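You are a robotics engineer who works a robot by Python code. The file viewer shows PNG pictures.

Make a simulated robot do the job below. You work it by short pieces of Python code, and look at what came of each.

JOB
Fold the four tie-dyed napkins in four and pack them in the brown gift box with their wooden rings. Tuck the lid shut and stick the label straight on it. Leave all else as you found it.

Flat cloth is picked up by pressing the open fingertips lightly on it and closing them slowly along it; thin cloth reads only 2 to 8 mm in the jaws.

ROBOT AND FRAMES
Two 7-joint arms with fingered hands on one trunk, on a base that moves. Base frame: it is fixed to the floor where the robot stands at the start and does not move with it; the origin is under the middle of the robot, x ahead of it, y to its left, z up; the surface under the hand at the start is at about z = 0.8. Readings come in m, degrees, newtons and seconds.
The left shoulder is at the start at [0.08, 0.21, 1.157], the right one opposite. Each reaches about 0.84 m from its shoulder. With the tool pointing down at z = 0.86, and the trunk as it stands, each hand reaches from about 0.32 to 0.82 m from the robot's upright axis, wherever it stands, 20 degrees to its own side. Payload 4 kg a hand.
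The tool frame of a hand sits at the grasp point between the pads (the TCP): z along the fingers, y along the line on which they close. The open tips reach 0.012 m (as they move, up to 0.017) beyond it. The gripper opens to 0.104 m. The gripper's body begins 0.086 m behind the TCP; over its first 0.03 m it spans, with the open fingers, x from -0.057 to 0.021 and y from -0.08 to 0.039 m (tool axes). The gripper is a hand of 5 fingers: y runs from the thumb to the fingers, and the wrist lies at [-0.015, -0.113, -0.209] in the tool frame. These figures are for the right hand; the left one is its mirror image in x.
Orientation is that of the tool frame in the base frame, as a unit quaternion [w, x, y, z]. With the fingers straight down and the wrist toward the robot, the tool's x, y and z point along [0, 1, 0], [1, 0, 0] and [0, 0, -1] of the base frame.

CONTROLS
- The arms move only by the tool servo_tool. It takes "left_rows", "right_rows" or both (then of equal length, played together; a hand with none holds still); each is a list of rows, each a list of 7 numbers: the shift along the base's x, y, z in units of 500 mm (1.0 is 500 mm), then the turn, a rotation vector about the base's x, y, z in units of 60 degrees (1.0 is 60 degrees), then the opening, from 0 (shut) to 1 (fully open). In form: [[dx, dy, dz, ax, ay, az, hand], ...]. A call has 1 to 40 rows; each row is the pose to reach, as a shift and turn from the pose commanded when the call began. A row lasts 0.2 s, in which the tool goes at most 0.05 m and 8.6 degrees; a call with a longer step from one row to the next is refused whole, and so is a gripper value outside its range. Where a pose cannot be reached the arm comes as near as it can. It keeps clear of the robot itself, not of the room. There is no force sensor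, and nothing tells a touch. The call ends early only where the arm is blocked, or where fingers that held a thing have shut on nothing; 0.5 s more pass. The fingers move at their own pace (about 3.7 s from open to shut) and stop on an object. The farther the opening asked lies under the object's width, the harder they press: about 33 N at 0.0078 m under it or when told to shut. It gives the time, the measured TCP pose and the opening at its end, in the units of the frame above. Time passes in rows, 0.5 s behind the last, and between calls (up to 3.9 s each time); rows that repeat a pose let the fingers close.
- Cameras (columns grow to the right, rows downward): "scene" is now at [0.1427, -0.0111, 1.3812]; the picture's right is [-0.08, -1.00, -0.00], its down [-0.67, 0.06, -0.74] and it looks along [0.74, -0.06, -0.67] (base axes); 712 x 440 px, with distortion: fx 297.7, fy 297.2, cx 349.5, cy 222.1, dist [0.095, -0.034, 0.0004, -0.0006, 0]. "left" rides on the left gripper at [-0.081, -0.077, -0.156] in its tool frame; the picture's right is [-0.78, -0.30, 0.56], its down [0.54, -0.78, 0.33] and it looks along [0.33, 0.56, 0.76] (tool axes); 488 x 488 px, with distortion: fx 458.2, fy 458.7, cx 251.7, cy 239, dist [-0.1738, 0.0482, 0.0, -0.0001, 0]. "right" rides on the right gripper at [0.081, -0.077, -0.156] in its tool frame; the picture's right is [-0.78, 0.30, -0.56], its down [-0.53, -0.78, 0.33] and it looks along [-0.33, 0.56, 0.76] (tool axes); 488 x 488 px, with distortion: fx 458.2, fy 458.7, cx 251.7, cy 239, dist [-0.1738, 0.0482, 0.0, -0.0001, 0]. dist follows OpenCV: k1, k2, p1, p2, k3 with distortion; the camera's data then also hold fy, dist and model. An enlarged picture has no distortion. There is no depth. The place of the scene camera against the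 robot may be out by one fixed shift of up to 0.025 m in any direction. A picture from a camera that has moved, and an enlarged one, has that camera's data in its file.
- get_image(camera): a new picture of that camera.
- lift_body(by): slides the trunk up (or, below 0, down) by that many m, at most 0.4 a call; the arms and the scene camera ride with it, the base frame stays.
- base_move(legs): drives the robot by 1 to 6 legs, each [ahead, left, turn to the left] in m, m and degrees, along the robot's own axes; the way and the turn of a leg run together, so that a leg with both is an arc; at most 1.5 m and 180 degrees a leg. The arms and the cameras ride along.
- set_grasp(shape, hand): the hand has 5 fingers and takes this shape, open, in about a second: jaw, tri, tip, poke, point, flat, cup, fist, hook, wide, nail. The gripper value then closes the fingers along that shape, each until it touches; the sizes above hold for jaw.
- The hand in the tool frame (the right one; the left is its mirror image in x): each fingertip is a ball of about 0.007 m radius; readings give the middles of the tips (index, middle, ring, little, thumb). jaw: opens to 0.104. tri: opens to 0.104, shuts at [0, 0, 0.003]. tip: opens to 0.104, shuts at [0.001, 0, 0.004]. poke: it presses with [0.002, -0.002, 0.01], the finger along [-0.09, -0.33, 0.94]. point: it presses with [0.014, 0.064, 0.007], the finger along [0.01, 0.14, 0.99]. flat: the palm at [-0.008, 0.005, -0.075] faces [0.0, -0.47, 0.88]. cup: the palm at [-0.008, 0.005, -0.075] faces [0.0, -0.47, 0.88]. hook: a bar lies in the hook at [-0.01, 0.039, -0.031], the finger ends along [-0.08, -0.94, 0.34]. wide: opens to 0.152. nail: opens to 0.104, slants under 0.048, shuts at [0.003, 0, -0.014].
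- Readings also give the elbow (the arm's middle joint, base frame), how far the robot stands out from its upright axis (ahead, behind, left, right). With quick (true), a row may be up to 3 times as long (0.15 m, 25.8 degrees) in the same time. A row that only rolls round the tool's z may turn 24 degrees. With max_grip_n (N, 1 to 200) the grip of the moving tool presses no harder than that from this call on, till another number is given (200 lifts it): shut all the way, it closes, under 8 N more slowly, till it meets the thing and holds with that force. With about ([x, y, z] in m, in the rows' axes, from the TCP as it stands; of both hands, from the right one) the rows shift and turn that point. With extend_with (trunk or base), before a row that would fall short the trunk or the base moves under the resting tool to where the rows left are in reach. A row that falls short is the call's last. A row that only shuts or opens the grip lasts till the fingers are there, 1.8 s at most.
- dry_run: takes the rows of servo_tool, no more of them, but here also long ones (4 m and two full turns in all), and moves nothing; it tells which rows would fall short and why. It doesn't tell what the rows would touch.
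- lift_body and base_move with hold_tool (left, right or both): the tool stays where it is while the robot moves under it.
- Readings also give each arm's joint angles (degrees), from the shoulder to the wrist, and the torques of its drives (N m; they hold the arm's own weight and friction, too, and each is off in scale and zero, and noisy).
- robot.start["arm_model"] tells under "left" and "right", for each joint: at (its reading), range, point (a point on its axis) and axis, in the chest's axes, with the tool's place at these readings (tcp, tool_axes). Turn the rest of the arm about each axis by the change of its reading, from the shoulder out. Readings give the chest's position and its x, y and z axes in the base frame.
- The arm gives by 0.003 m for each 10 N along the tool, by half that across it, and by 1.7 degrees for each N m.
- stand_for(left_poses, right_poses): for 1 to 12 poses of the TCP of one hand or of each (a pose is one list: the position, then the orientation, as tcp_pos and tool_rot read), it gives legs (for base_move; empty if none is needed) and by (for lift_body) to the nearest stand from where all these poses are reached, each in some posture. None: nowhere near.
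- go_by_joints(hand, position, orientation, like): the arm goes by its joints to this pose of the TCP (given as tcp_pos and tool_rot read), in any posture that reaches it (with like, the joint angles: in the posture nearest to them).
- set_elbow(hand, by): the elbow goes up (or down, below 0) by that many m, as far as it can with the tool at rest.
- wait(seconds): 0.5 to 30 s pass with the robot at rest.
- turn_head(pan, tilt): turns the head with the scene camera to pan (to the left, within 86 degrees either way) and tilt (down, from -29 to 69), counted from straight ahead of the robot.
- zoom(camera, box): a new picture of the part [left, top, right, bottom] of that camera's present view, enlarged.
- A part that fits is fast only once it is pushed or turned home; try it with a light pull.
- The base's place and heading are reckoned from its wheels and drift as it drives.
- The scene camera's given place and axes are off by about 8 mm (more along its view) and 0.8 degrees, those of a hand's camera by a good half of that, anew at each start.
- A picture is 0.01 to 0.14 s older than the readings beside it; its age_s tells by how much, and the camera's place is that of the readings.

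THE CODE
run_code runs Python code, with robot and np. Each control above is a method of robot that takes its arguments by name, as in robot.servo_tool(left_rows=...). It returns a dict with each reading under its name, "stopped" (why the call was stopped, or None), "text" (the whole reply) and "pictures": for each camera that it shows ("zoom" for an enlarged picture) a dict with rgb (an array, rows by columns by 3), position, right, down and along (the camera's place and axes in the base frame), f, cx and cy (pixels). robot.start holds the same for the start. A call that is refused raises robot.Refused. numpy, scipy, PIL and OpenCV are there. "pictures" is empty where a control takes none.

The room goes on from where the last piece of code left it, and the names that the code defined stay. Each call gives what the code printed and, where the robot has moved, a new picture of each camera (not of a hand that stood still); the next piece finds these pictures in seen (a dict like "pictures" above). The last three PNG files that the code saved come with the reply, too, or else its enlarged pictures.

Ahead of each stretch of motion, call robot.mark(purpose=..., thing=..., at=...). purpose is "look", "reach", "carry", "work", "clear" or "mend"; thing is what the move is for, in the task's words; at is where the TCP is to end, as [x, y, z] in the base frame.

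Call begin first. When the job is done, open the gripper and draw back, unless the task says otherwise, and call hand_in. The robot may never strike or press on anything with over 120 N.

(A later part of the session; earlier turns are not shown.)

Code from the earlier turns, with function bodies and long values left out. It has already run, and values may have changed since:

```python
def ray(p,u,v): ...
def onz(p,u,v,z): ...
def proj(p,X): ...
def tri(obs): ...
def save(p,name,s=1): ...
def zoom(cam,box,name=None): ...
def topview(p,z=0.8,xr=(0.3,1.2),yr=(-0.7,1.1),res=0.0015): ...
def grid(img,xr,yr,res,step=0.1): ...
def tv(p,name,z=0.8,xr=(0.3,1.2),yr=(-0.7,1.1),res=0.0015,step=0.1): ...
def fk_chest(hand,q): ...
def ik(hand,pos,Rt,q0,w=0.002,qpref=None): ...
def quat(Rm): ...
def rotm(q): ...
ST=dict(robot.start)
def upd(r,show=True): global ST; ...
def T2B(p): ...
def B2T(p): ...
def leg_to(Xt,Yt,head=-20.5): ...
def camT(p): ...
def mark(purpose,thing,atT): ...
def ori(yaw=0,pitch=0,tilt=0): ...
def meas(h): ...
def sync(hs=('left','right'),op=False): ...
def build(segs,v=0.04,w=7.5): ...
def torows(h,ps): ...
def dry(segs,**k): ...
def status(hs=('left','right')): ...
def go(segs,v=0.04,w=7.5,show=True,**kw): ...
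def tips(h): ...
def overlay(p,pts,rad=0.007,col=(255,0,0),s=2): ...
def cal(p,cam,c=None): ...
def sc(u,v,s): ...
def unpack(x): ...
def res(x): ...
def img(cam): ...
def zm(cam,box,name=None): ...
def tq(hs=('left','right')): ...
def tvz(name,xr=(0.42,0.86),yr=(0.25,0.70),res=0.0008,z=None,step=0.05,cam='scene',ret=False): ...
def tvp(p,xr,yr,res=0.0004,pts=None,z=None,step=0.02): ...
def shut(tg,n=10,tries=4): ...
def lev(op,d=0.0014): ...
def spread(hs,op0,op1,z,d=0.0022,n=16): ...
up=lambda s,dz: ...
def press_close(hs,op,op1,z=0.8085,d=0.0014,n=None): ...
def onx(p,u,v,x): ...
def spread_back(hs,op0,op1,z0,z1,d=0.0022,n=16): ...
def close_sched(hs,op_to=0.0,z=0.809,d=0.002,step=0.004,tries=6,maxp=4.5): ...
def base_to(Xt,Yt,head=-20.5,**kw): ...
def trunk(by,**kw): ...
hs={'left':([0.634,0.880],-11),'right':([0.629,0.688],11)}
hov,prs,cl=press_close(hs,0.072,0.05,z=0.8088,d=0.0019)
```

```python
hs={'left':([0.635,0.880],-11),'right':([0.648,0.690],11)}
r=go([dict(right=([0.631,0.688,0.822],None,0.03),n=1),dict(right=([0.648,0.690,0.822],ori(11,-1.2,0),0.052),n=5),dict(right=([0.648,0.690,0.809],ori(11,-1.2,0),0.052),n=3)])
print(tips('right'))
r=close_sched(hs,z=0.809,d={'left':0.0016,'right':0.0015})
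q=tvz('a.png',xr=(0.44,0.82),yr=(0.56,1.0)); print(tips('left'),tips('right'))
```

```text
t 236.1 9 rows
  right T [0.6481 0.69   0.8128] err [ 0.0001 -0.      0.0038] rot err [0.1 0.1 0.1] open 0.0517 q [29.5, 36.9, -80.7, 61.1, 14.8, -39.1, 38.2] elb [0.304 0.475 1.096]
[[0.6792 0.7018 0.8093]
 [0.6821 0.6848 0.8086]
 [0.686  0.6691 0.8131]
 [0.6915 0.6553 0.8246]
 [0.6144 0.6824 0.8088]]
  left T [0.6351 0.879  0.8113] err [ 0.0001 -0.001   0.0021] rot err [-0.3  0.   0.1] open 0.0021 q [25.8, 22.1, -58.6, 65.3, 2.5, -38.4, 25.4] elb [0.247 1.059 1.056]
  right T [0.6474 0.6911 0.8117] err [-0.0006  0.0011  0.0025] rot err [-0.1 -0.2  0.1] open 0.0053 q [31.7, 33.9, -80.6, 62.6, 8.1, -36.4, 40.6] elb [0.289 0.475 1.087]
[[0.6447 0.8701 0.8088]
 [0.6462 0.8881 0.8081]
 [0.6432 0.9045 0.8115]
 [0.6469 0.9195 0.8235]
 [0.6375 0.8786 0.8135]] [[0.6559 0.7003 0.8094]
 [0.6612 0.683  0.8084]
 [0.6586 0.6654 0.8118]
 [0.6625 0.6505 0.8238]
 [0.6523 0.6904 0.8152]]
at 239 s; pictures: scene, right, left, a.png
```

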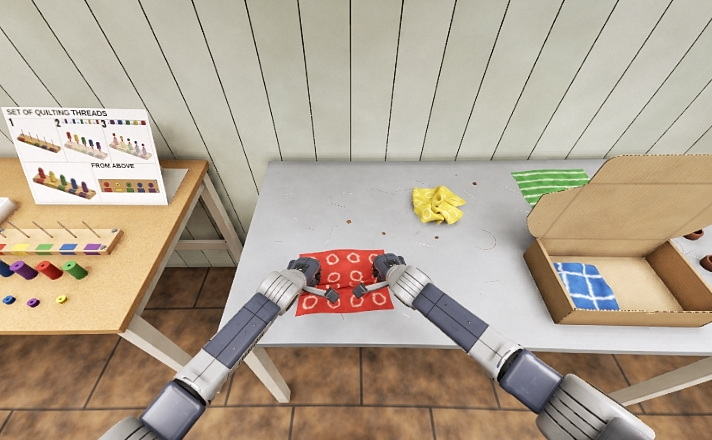

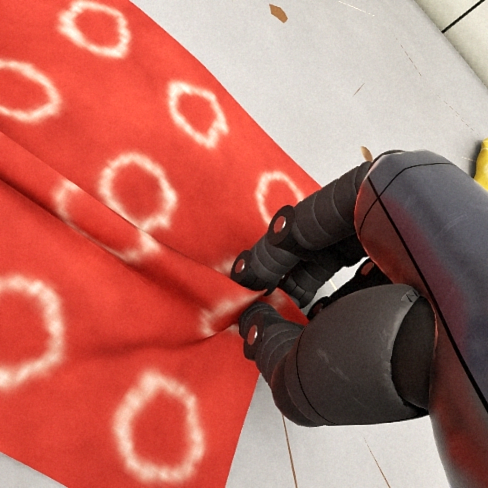

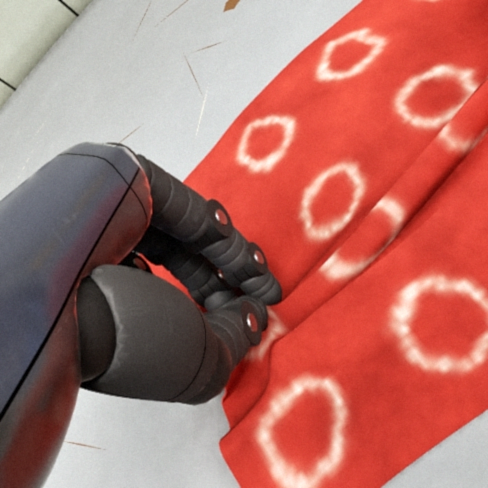

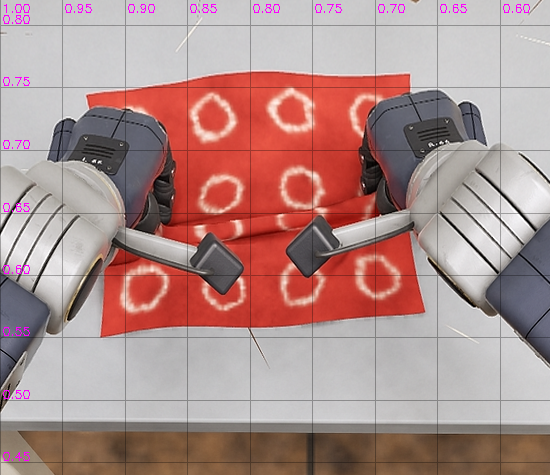

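```python
oL=ori(-12,0,0);oR=ori(12,0,0)
mark('work','red napkin',[0.69,0.688,0.814])
r=go([dict(left=([0.635,0.88,0.83],None,0),right=([0.645,0.69,0.83],None,0),n=2),
      dict(left=([0.58,0.881,0.92],oL,0),right=([0.58,0.688,0.92],oR,0),v=0.028),
      dict(left=([0.535,0.882,0.955],oL,0),right=([0.535,0.687,0.955],oR,0),v=0.02)])
zm('scene',[275,230,430,340],'b.png');
oL=ori(-12,-2,0);oR=ori(12,-2,0)
r=go([dict(left=([0.54,0.882,0.925],oL,0),right=([0.54,0.687,0.925],oR,0),v=0.015),
      dict(left=([0.61,0.882,0.865],oL,0),right=([0.61,0.687,0.865],oR,0),v=0.015),
      dict(left=([0.67,0.882,0.82],oL,0),right=([0.67,0.687,0.82],oR,0),v=0.015),
      dict(left=([0.685,0.882,0.814],oL,0),right=([0.685,0.687,0.814],oR,0),n=2)])
q=tvz('a.png',xr=(0.48,0.82),yr=(0.56,1.0))
```

```text
t 241.6 9 rows
  left T [0.5344 0.8798 0.956 ] err [-0.0006 -0.0022  0.001 ] rot err [-0.3 -0.  -0. ] open 0.0008 q [40.1, 9.1, -62.0, 107.0, 0.7, -74.7, 12.6] elb [0.178 1.037 1.039]
  right T [0.5342 0.6884 0.9559] err [-0.0008  0.0014  0.0009] rot err [ 0.1 -0.3  0.1] open 0.003 q [56.4, 32.3, -94.1, 107.4, 12.0, -71.5, 35.4] elb [0.232 0.434 1.084]
t 245.7 17 rows
  left T [0.6848 0.8804 0.8149] err [-0.0002 -0.0016  0.0009] rot err [-0.2  0.  -0.3] open 0.0009 q [17.1, 34.3, -57.1, 52.4, 14.6, -37.5, 23.1] elb [0.309 1.062 1.083]
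  right T [0.6838 0.6887 0.8146] err [-0.0012  0.0017  0.0006] rot err [-0.1  0.1  0.2] open 0.003 q [23.4, 42.3, -79.3, 52.7, 21.6, -34.7, 35.8] elb [0.334 0.481 1.113]
at 246 s; pictures: scene, right, left, b.png, a.png
```

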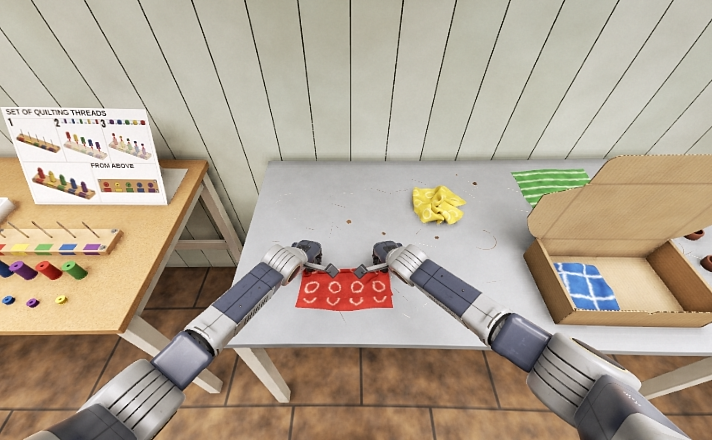

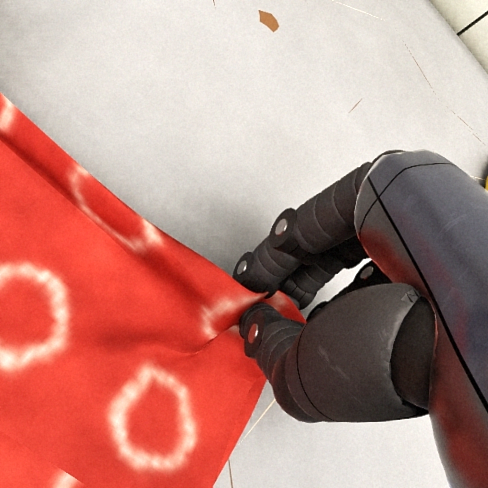

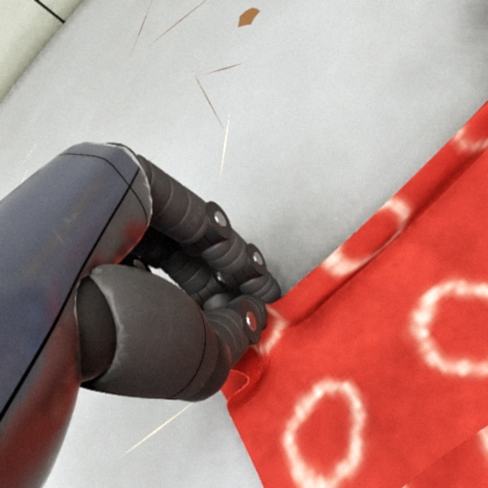

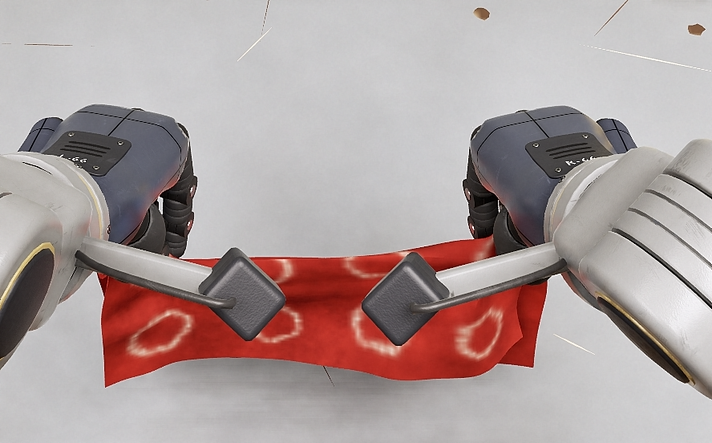

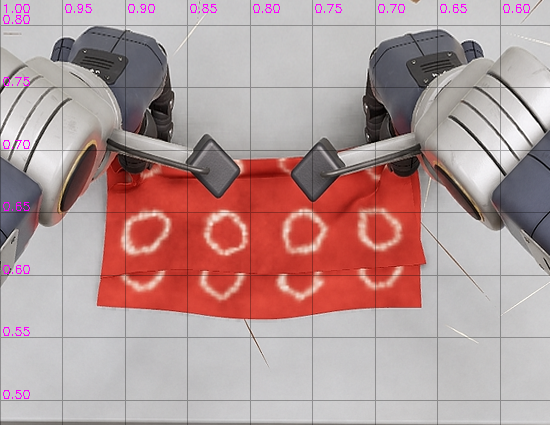

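```python
sg=spread_back({'left':([0.693,0.880],-12),'right':([0.693,0.689],12)},0.0,0.07,0.8135,0.8125,d=0.003,n=14)
r=go(sg); print(tips('left'),tips('right'))
q=tvz('a.png',xr=(0.44,0.78),yr=(0.56,1.0))
```

```text
t 251.1 14 rows
  left T [0.6515 0.8884 0.8127] err [-0.0004 -0.0003  0.0002] rot err [-0.2  0.  -0. ] open 0.072 q [24.5, 27.8, -60.0, 61.1, 10.2, -39.7, 22.6] elb [0.273 1.069 1.068]
  right T [0.6513 0.6809 0.8135] err [-0.0007  0.0006  0.001 ] rot err [-0.   0.1  0.1] open 0.073 q [31.7, 37.0, -81.5, 61.4, 16.0, -37.5, 35.6] elb [0.3   0.469 1.096]
[[0.6913 0.8739 0.8108]
 [0.6944 0.8907 0.8099]
 [0.6986 0.9071 0.8143]
 [0.7019 0.9207 0.8267]
 [0.6051 0.8983 0.8088]] [[0.6908 0.695  0.8111]
 [0.6952 0.6792 0.8115]
 [0.6981 0.6624 0.8147]
 [0.7005 0.6488 0.827 ]
 [0.6058 0.6706 0.8089]]
at 251 s; pictures: scene, right, left, a.png
```

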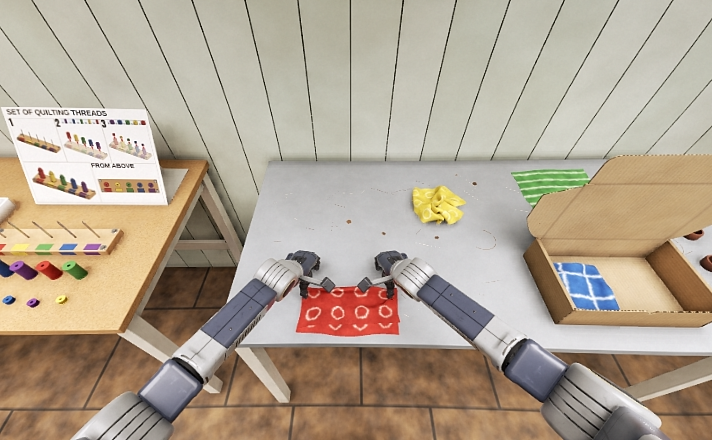

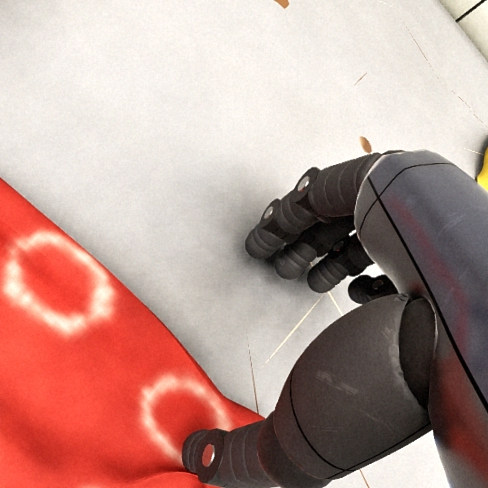

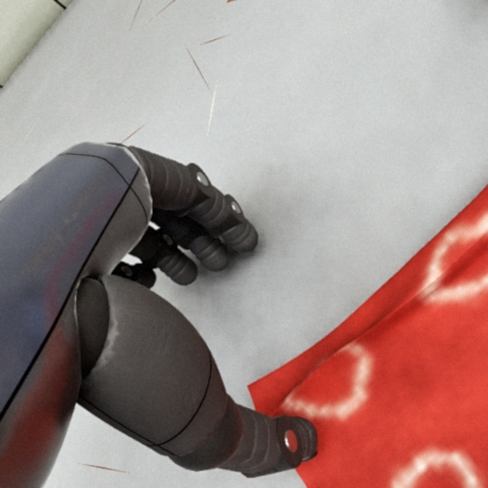

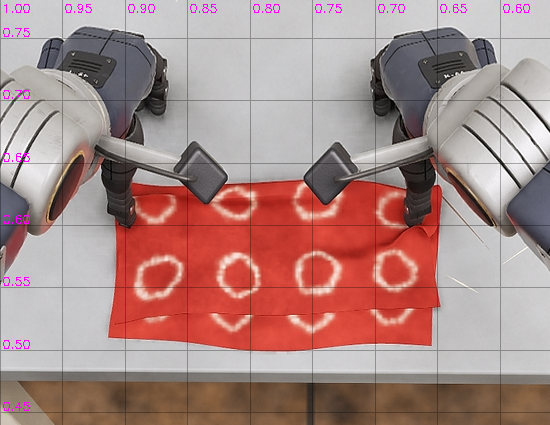

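```python
def draw_in(h,txy,yaw,op0,op1,z,d=0.0022,step=0.004):
    n=int(np.ceil((op0-op1)/step)); segs=[]
    for i in range(n+1):
        op=op0+(op1-op0)*i/n; Rm=ori(yaw,max(-4.5,lev(op+0.002,d)),0)
        c=np.array([txy[0],txy[1],0])+Rm[:,1]*(op/2+0.007); c[2]=z
        segs.append({h:(c,Rm,op),'n':1})
    return segs
mark('work','red napkin',[0.53,0.72,0.811])
di=draw_in('right',[0.513,0.72],4,0.052,0.014,0.8108)
r=go([dict(left=([0.65,0.89,0.835],None,0.072),right=([0.648,0.683,0.835],None,0.072),n=2),
      dict(up(di[0],0.018),left=([0.60,0.98,0.93],ori(-12,0,0),0.08),v=0.025),dict(up(di[0],0),n=3)]+di[1:])
print(tips('right'))
q=tvz('a.png',xr=(0.44,0.78),yr=(0.56,1.0))
```

```text
t 255.8 21 rows
  left T [0.5998 0.98   0.93  ] err [-0.0002  0.      0.    ] rot err [-0.2 -0.3 -0.1] open 0.0811 q [51.7, 21.3, -61.5, 93.1, 18.9, -65.5, 0.6] elb [0.209 1.088 1.054]
  right T [0.5264 0.7209 0.8112] err [-0.0006 -0.0001  0.0004] rot err [-0.3  0.1 -0. ] open 0.0112 q [63.6, 15.5, -108.2, 83.9, -17.4, -49.8, 52.8] elb [0.181 0.494 1.05 ]
[[0.5352 0.7275 0.81  ]
 [0.5356 0.7118 0.8117]
 [0.5386 0.6936 0.8124]
 [0.5405 0.6782 0.8247]
 [0.5304 0.7225 0.8152]]
at 256 s; pictures: scene, right, left, a.png
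```

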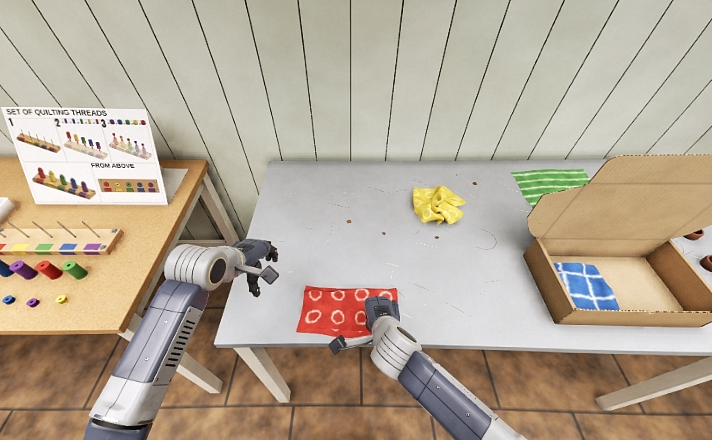

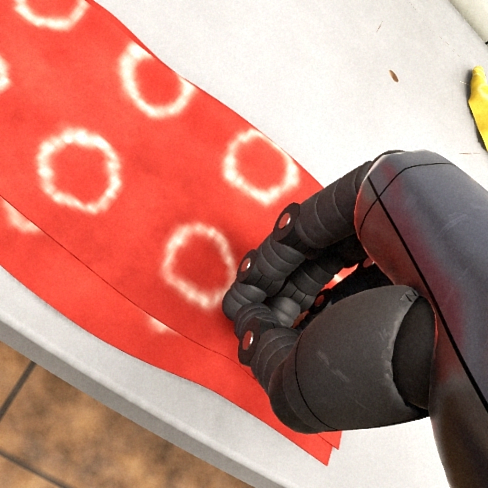

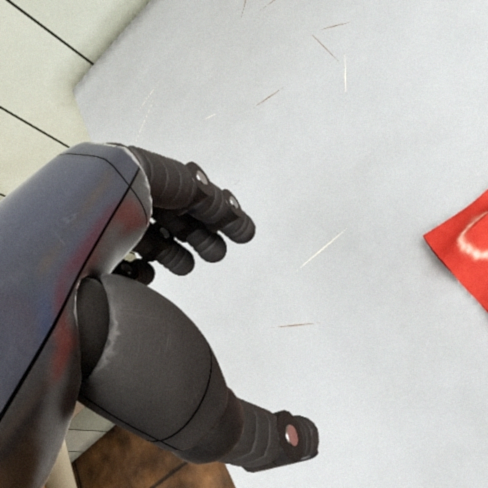

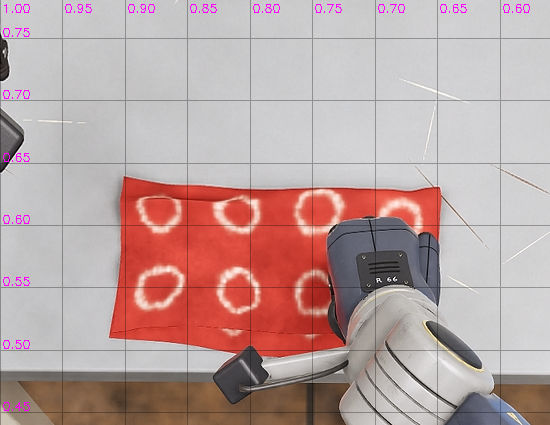

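```python
mark('reach','red napkin',[0.565,0.78,0.83])
r=go([dict(right=([0.527,0.721,0.83],None,0.018),n=2),dict(right=([0.55,0.74,0.86],ori(45,-1.4,0),0.05)),dict(right=([0.565,0.778,0.835],ori(88,-1.4,0),0.066))])
Ra=img('right'); save(tvp(Ra,(0.47,0.69),(0.66,0.94),pts=tips('right')),'b.png'); print(tips('right'))
q=tvz('a.png',xr=(0.46,0.72),yr=(0.6,0.96),res=0.0005)
```

```text
t 259.3 14 rows
  right T [0.564  0.7782 0.8355] err [-0.001   0.0002  0.0005] rot err [-0.3  0.2 -0.1] open 0.0688 q [22.7, 55.0, -99.5, 55.3, 104.6, -43.3, -71.4] elb [0.38  0.465 1.167]
[[0.559  0.818  0.8325]
 [0.5768 0.8178 0.8321]
 [0.5929 0.8167 0.8345]
 [0.6075 0.8183 0.8478]
 [0.5628 0.7377 0.8311]]
at 259 s; pictures: scene, right, b.png, a.png
```

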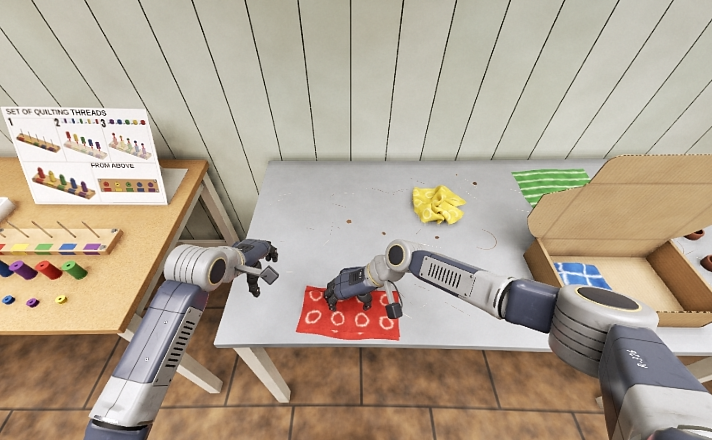

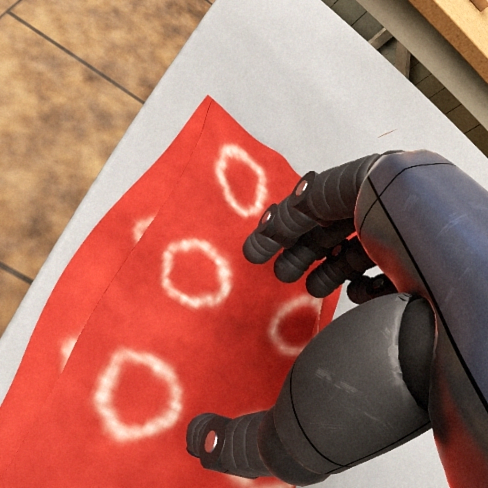

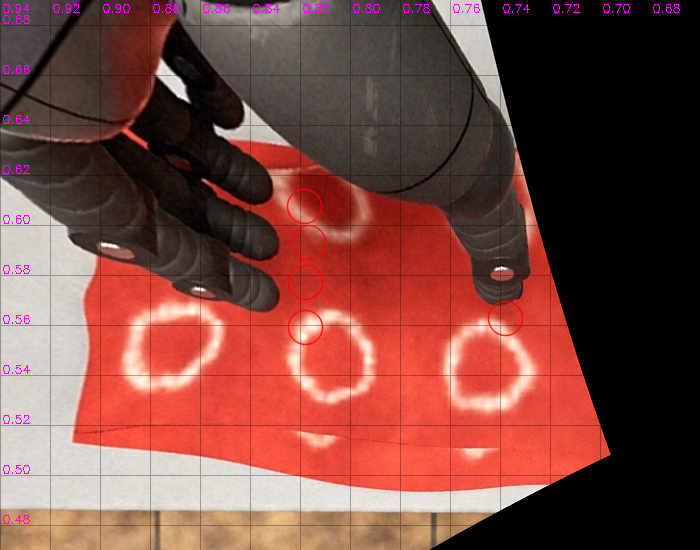

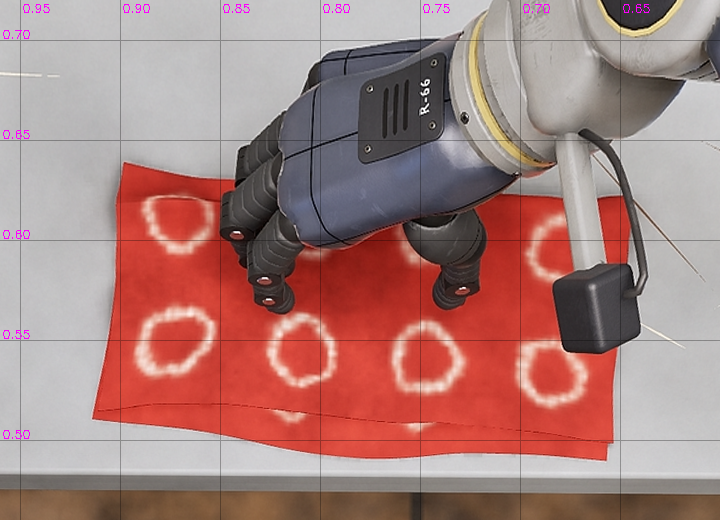

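```python
mark('work','red napkin',[0.561,0.78,0.809])
hs={'right':([0.561,0.779],86)}
r=go([dict(right=([0.561,0.779,0.8092],ori(86,-1.3,0),0.068),n=4)])
r=close_sched(hs,op_to=0.038,z=0.8092,d=0.0017)
Ra=img('right'); save(tvp(Ra,(0.47,0.69),(0.66,0.94),pts=tips('right')),'b.png'); print(tips('right'))
q=tvz('a.png',xr=(0.46,0.72),yr=(0.6,0.96),res=0.0005)
```

```text
t 260.6 4 rows
  right T [0.5611 0.7801 0.8128] err [0.0001 0.0011 0.0036] rot err [-0.6 -0.4 -0.1] open 0.0712 q [21.4, 52.1, -99.0, 52.4, 103.3, -40.5, -72.0] elb [0.374 0.473 1.155]
  right T [0.5615 0.7808 0.8135] err [0.0005 0.0018 0.0041] rot err [-0.3 -0.1 -0.3] open 0.041 q [21.8, 51.8, -98.6, 52.4, 103.7, -40.7, -72.7] elb [0.372 0.472 1.153]
[[0.557  0.8073 0.8099]
 [0.5748 0.805  0.8097]
 [0.5917 0.8056 0.8138]
 [0.6053 0.8065 0.8264]
 [0.5595 0.7509 0.81  ]]
at 264 s; pictures: scene, right, b.png, a.png
```

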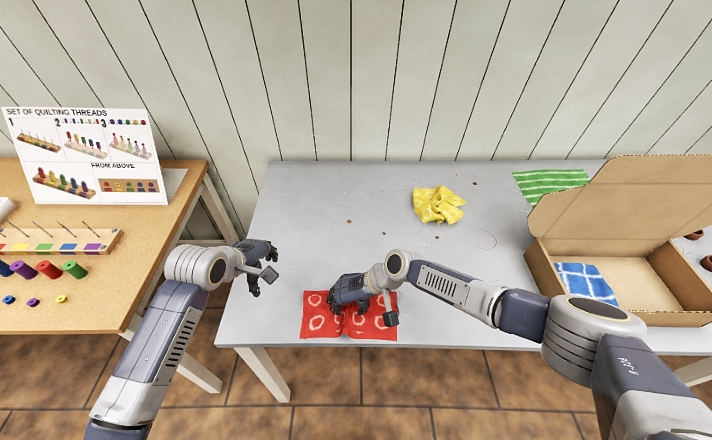

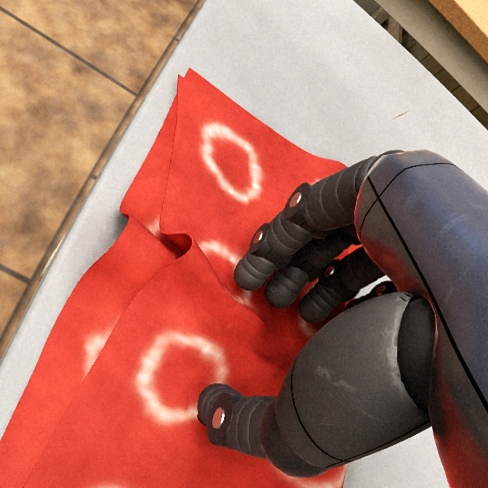

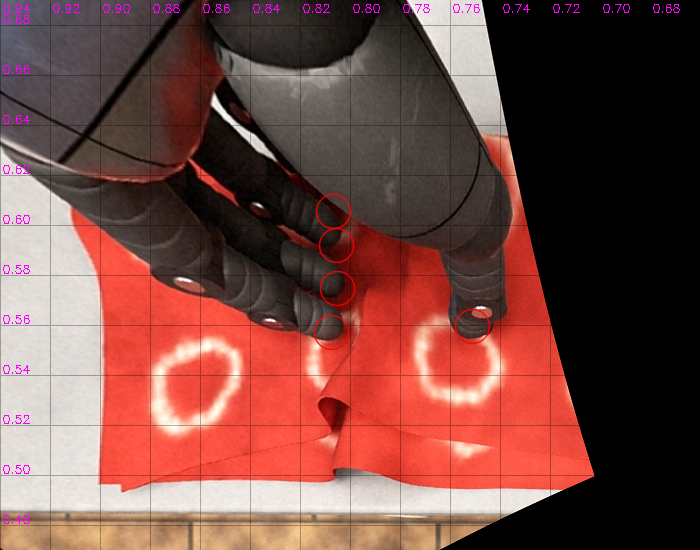

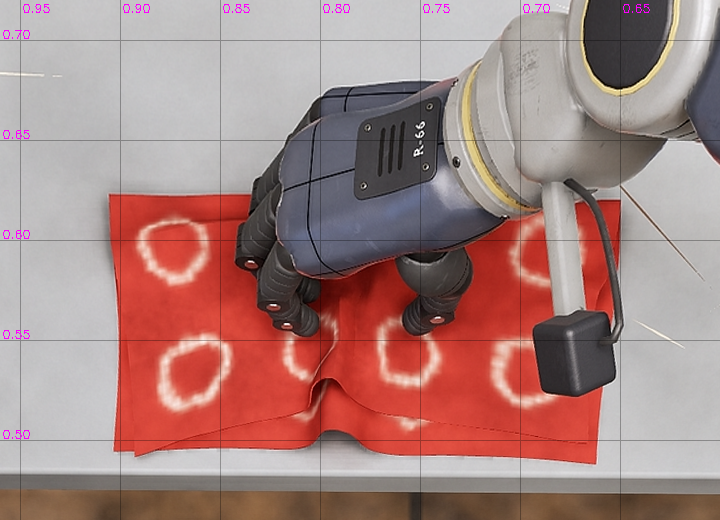

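```python
r=close_sched({'right':([0.561,0.780],88)},z=0.8095,d=0.0016)
print(tips('right'))
q=tvz('a.png',xr=(0.46,0.72),yr=(0.6,0.96),res=0.0005)
if ST['right_opening']>0.003:
    o=ori(90,0,0)
    r=go([dict(right=([0.561,0.78,0.84],o,0),v=0.015),dict(right=([0.59,0.75,1.0],o,0),v=0.028)])
    zm('scene',[280,200,440,330],'b.png');
```

```text
right T [0.5626 0.7808 0.8128] err [0.0016 0.0008 0.0031] rot err [ 0.1 -0.1 -0.4] open 0.0011 q [22.0, 50.3, -96.1, 49.7, 108.5, -43.1, -81.2] elb [0.366 0.473 1.147]
[[0.5575 0.7894 0.8088]
 [0.5701 0.7876 0.8098]
 [0.5913 0.7794 0.8127]
 [0.6049 0.78   0.8256]
 [0.5597 0.7736 0.8108]]
at 267 s; pictures: scene, right, a.png
```

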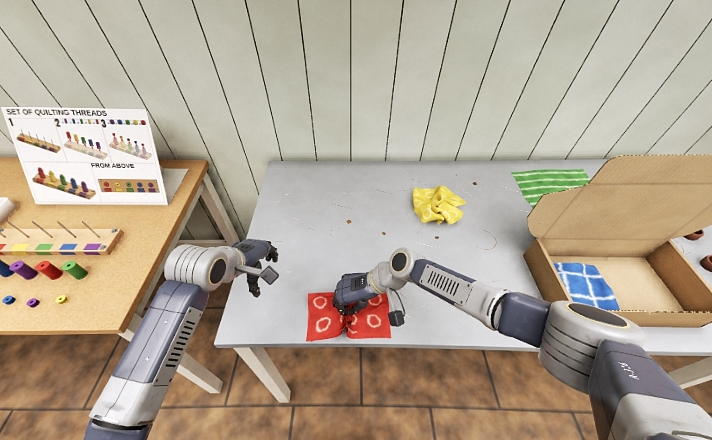

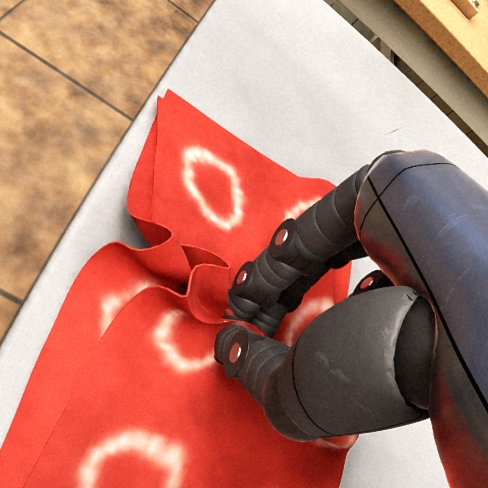

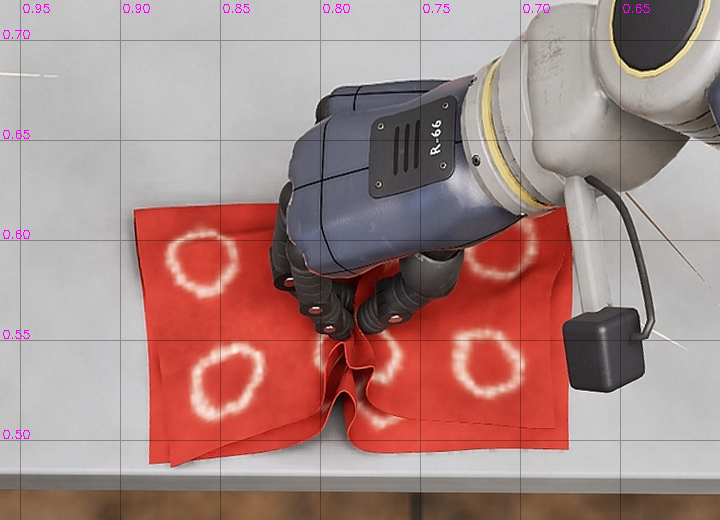

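```python
o=ori(90,0,0)
r=go([dict(right=([0.563,0.78,0.85],o,0),v=0.012)])
zm('scene',[290,260,420,350],'b.png');
```

```text
t 268.8 4 rows
  right T [0.5627 0.7799 0.8496] err [-0.0003 -0.0001 -0.0004] rot err [-0.1 -0.  -0.2] open 0.0 q [22.5, 56.9, -99.8, 57.6, 103.0, -45.0, -69.0] elb [0.385 0.463 1.176]
at 269 s; pictures: scene, right, b.png
```

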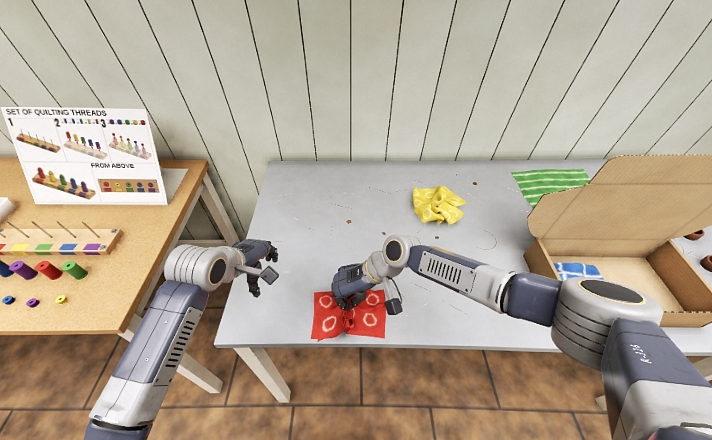

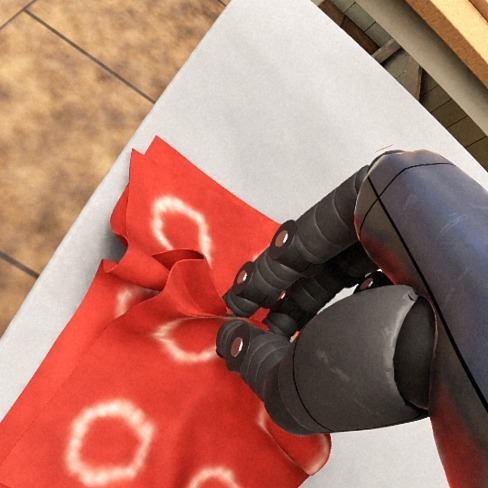

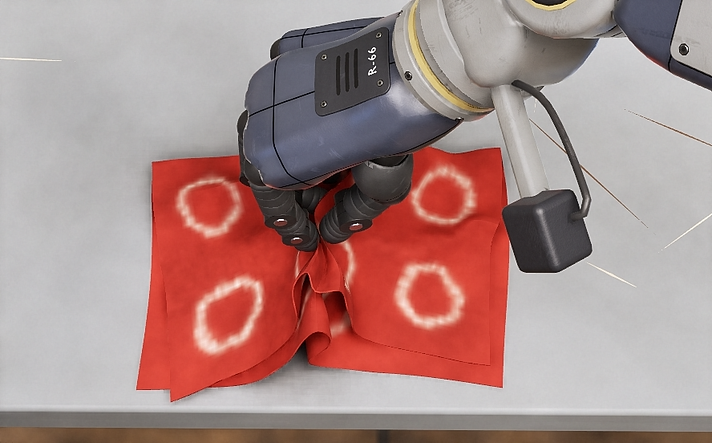

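```python
mark('mend','red napkin',[0.562,0.78,0.809])
r=go([dict(right=([0.563,0.78,0.8135],ori(90,-3,0),0),v=0.012),dict(right=([0.563,0.78,0.8125],ori(90,-2,0),0.03),n=6),dict(right=([0.563,0.78,0.824],ori(90,-1.6,0),0.046),n=4)])
zm('scene',[290,260,420,350],'b.png'); print(tips('right'))
```

```text
t 272.1 14 rows
  right T [0.5625 0.7797 0.8237] err [-0.0005 -0.0003 -0.0003] rot err [ 0.1  0.1 -0.2] open 0.0452 q [21.1, 53.1, -97.5, 51.7, 105.9, -44.6, -76.8] elb [0.377 0.473 1.159]
[[0.5561 0.8098 0.8211]
 [0.5734 0.8101 0.8205]
 [0.5904 0.8105 0.8242]
 [0.6056 0.8113 0.8367]
 [0.5624 0.7487 0.8197]]
at 272 s; pictures: scene, right, b.png
```

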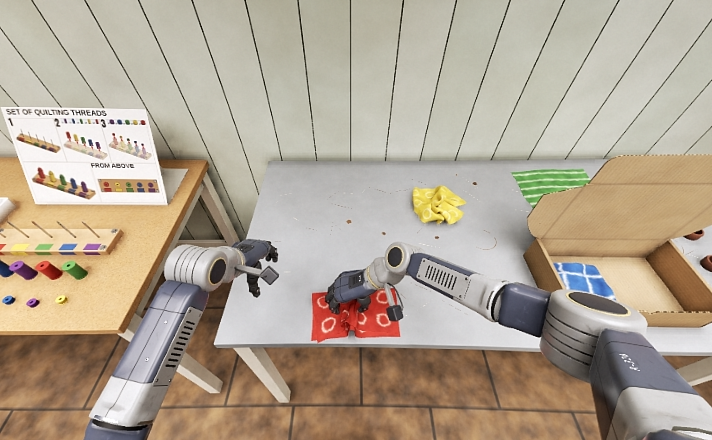

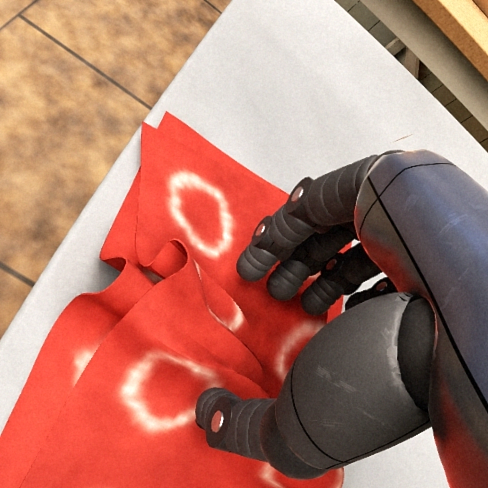

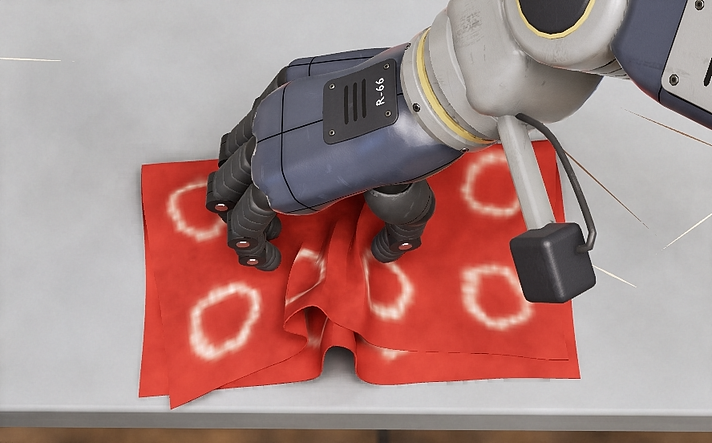

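```python
r=go([dict(right=([0.558,0.777,0.8095],ori(90,-1.5,0),0.048),n=3),dict(right=([0.558,0.777,0.8088],ori(90,-0.9,0),0.094),n=10),dict(right=([0.558,0.777,0.826],None,0.094),n=2)])
Ra=img('right'); save(tvp(Ra,(0.47,0.69),(0.66,0.94),pts=tips('right')),'b.png'); print(tips('right'))
q=tvz('a.png',xr=(0.46,0.72),yr=(0.6,0.96),res=0.0005)
```

```text
t 275.9 15 rows
  right T [0.5571 0.7768 0.8263] err [-0.0009 -0.0002  0.0003] rot err [0.  0.  0.1] open 0.0922 q [22.3, 54.1, -99.9, 54.1, 105.6, -43.8, -74.9] elb [0.378 0.467 1.164]
[[0.551  0.8307 0.8231]
 [0.5679 0.8322 0.8235]
 [0.5845 0.831  0.8261]
 [0.5999 0.8306 0.8439]
 [0.5578 0.7226 0.8227]]
at 276 s; pictures: scene, right, b.png, a.png
```

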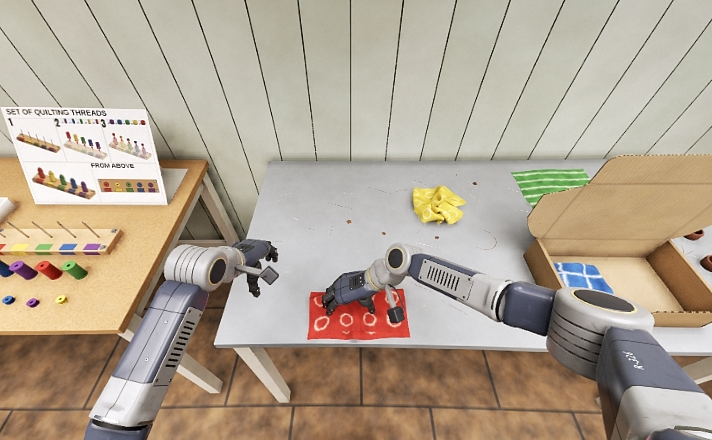

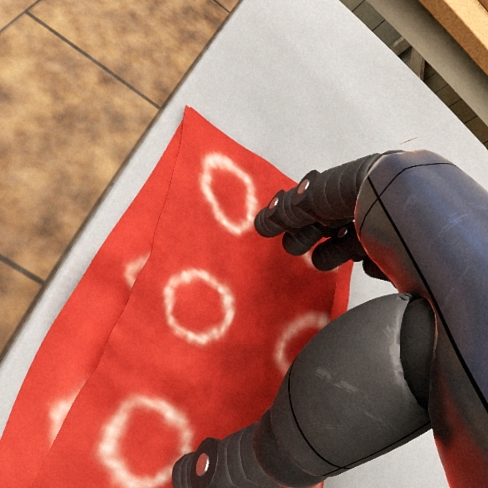

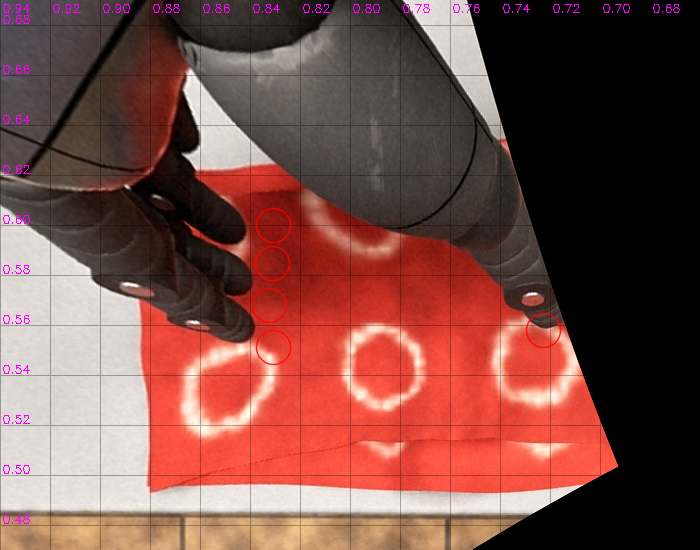

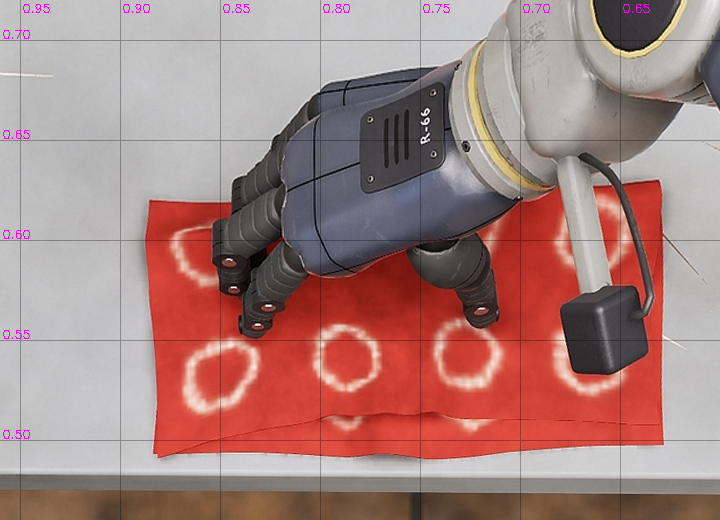

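```python
mark('work','red napkin',[0.564,0.758,0.809])
hs={'right':([0.564,0.758],91)}
r=go([dict(right=([0.564,0.758,0.826],ori(91,-1.2,0),0.076),n=4),dict(right=([0.564,0.758,0.809],ori(91,-1.2,0),0.076),n=3)])
r=close_sched(hs,op_to=0.03,z=0.809,d=0.0017)
Ra=img('right'); save(tvp(Ra,(0.47,0.69),(0.64,0.92),pts=tips('right')),'b.png'); print(tips('right'))
q=tvz('a.png',xr=(0.46,0.72),yr=(0.6,0.96),res=0.0005)
```

```text
t 278.0 7 rows
  right T [0.5643 0.7595 0.8128] err [0.0003 0.0015 0.0038] rot err [-0.2  0.1  0. ] open 0.0749 q [22.0, 52.2, -96.8, 48.7, 106.9, -46.9, -81.9] elb [0.373 0.471 1.155]
  right T [0.5641 0.7592 0.8104] err [0.0001 0.0012 0.0014] rot err [ 0.   0.1 -0.2] open 0.0217 q [22.5, 51.3, -95.9, 48.2, 107.5, -47.1, -83.7] elb [0.369 0.47  1.151]
[[0.5579 0.7732 0.8089]
 [0.5753 0.7766 0.8091]
 [0.5918 0.7757 0.8108]
 [0.6069 0.7795 0.8227]
 [0.5625 0.7573 0.8119]]
at 282 s; pictures: scene, right, b.png, a.png
```

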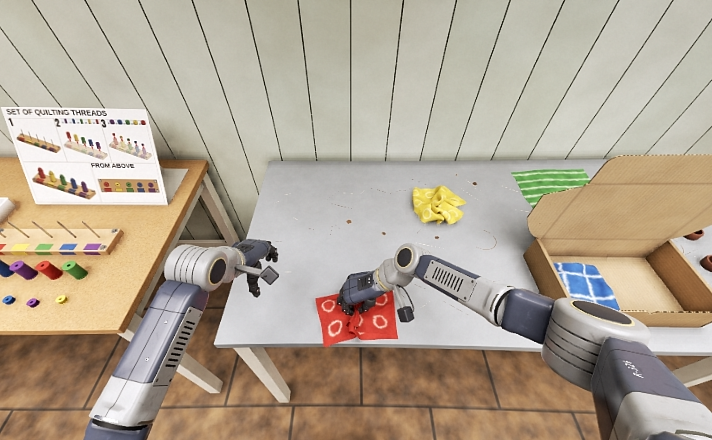

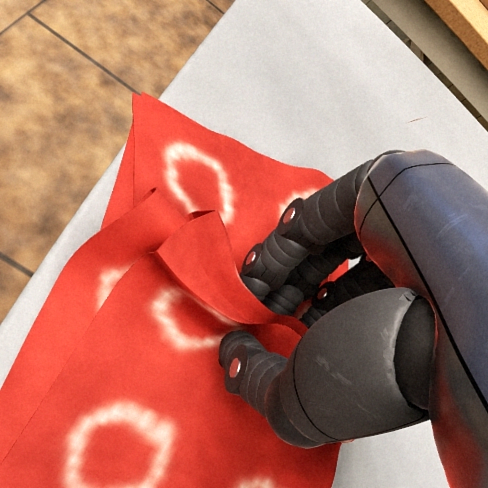

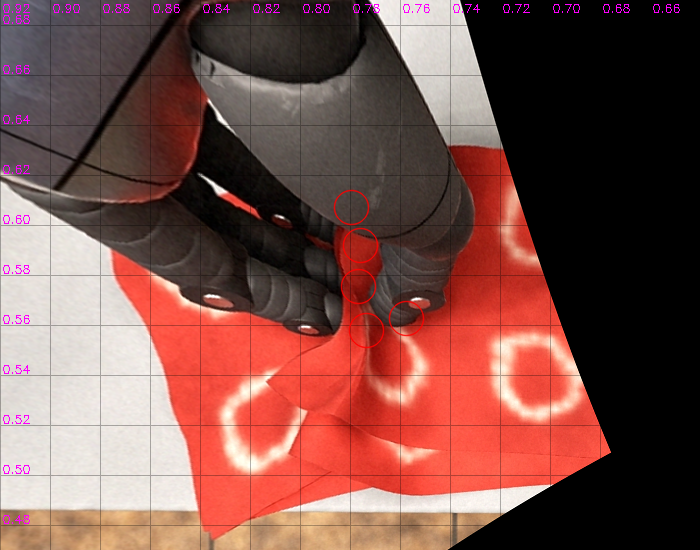

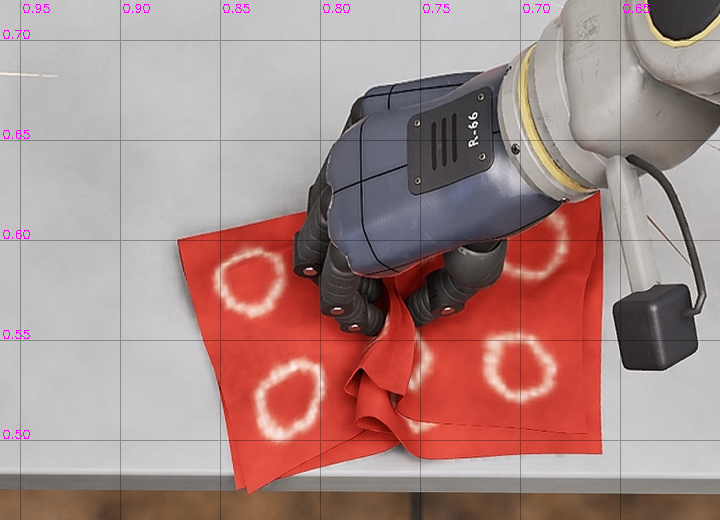

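```python
r=close_sched(hs,z=0.8095,d=0.0016)
print(tips('right'))
r=go([dict(right=([0.566,0.76,0.86],o,0),v=0.012)])
zm('scene',[290,260,420,350],'b.png');
```

```text
right T [0.5652 0.7583 0.8126] err [0.0012 0.0003 0.0031] rot err [ 0.3 -0.1 -0.4] open 0.0051 q [23.7, 50.0, -93.9, 47.6, 109.1, -48.2, -87.5] elb [0.362 0.467 1.146]
[[0.558  0.767  0.8106]
 [0.576  0.7737 0.8089]
 [0.5929 0.7658 0.8124]
 [0.6063 0.7653 0.8247]
 [0.5709 0.7616 0.8155]]
t 286.3 5 rows
  right T [0.5652 0.7599 0.8593] err [-0.0008 -0.0001 -0.0007] rot err [0.2 0.  0.1] open 0.0036 q [26.2, 58.1, -100.4, 59.6, 104.1, -46.7, -70.8] elb [0.38  0.448 1.182]
at 286 s; pictures: scene, right, b.png
```

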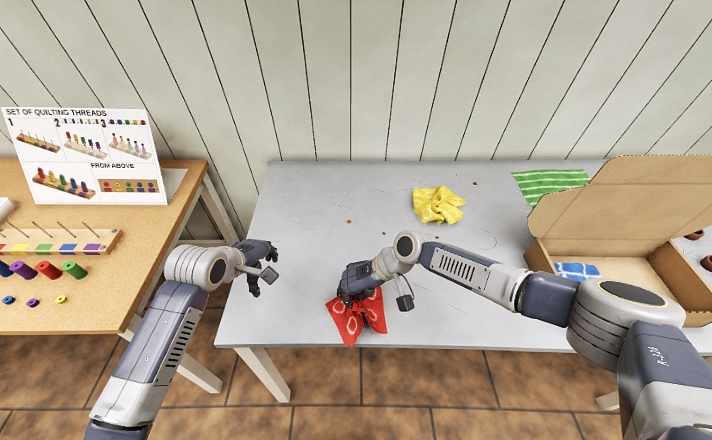

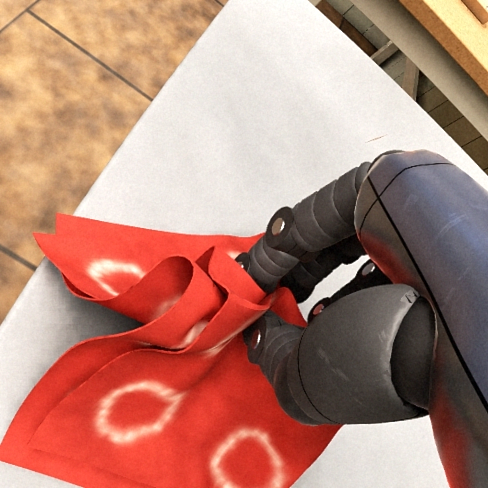

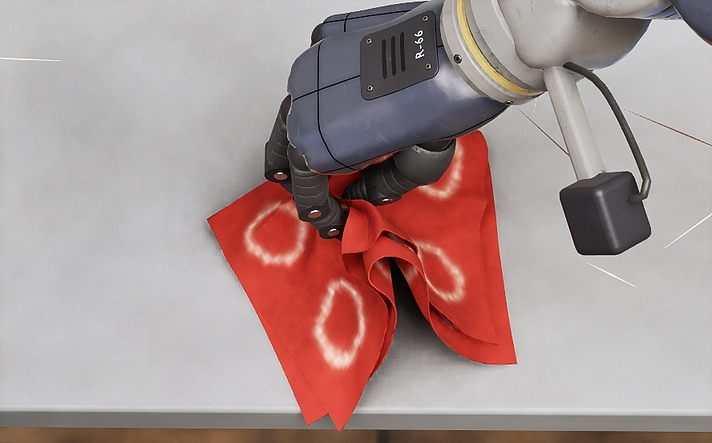

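```python
mark('carry','red napkin',[0.635,0.085,0.82])
r=go([dict(right=([0.555,0.72,0.97],o,0),left=([0.54,1.0,0.99],None,None),v=0.03),dict(right=([0.545,0.62,1.05],o,0),left=([0.48,1.04,1.08],None,None),v=0.035)])
zm('scene',[300,150,520,330],'b.png');
base_to(0.15,0.18); status()
zb=zm('scene',[260,150,540,360],'a.png')
Ra=img('right')
```

```text
t 288.6 8 rows
  left T [0.4804 1.0397 1.08  ] err [ 0.0004 -0.0003  0.    ] rot err [-0.2 -0.3 -0.1] open 0.0811 q [67.8, 21.3, -52.2, 127.8, 31.8, -101.3, -6.5] elb [0.183 1.095 1.053]
  right T [0.5453 0.6191 1.0504] err [ 0.0003 -0.0009  0.0004] rot err [-0.1 -0.1 -0. ] open 0.0036 q [54.1, 79.1, -94.0, 86.1, 112.6, -67.0, -65.7] elb [0.315 0.328 1.282]
base [0.1559 0.1868] -20.1 None
  left T [0.5531 0.4412 1.0799] err [0. 0. 0.] rot err [0. 0. 0.] open 0.0811 q [67.6, 21.4, -52.5, 127.9, 31.4, -101.3, -6.4] elb [0.256 0.495 1.053]
  right T [0.622  0.0219 1.0496] err [0. 0. 0.] rot err [0. 0. 0.] open 0.0036 q [54.1, 79.1, -94.1, 86.1, 112.5, -66.9, -65.6] elb [ 0.396 -0.271  1.282]
at 293 s; pictures: scene, right, left, b.png, a.png
```

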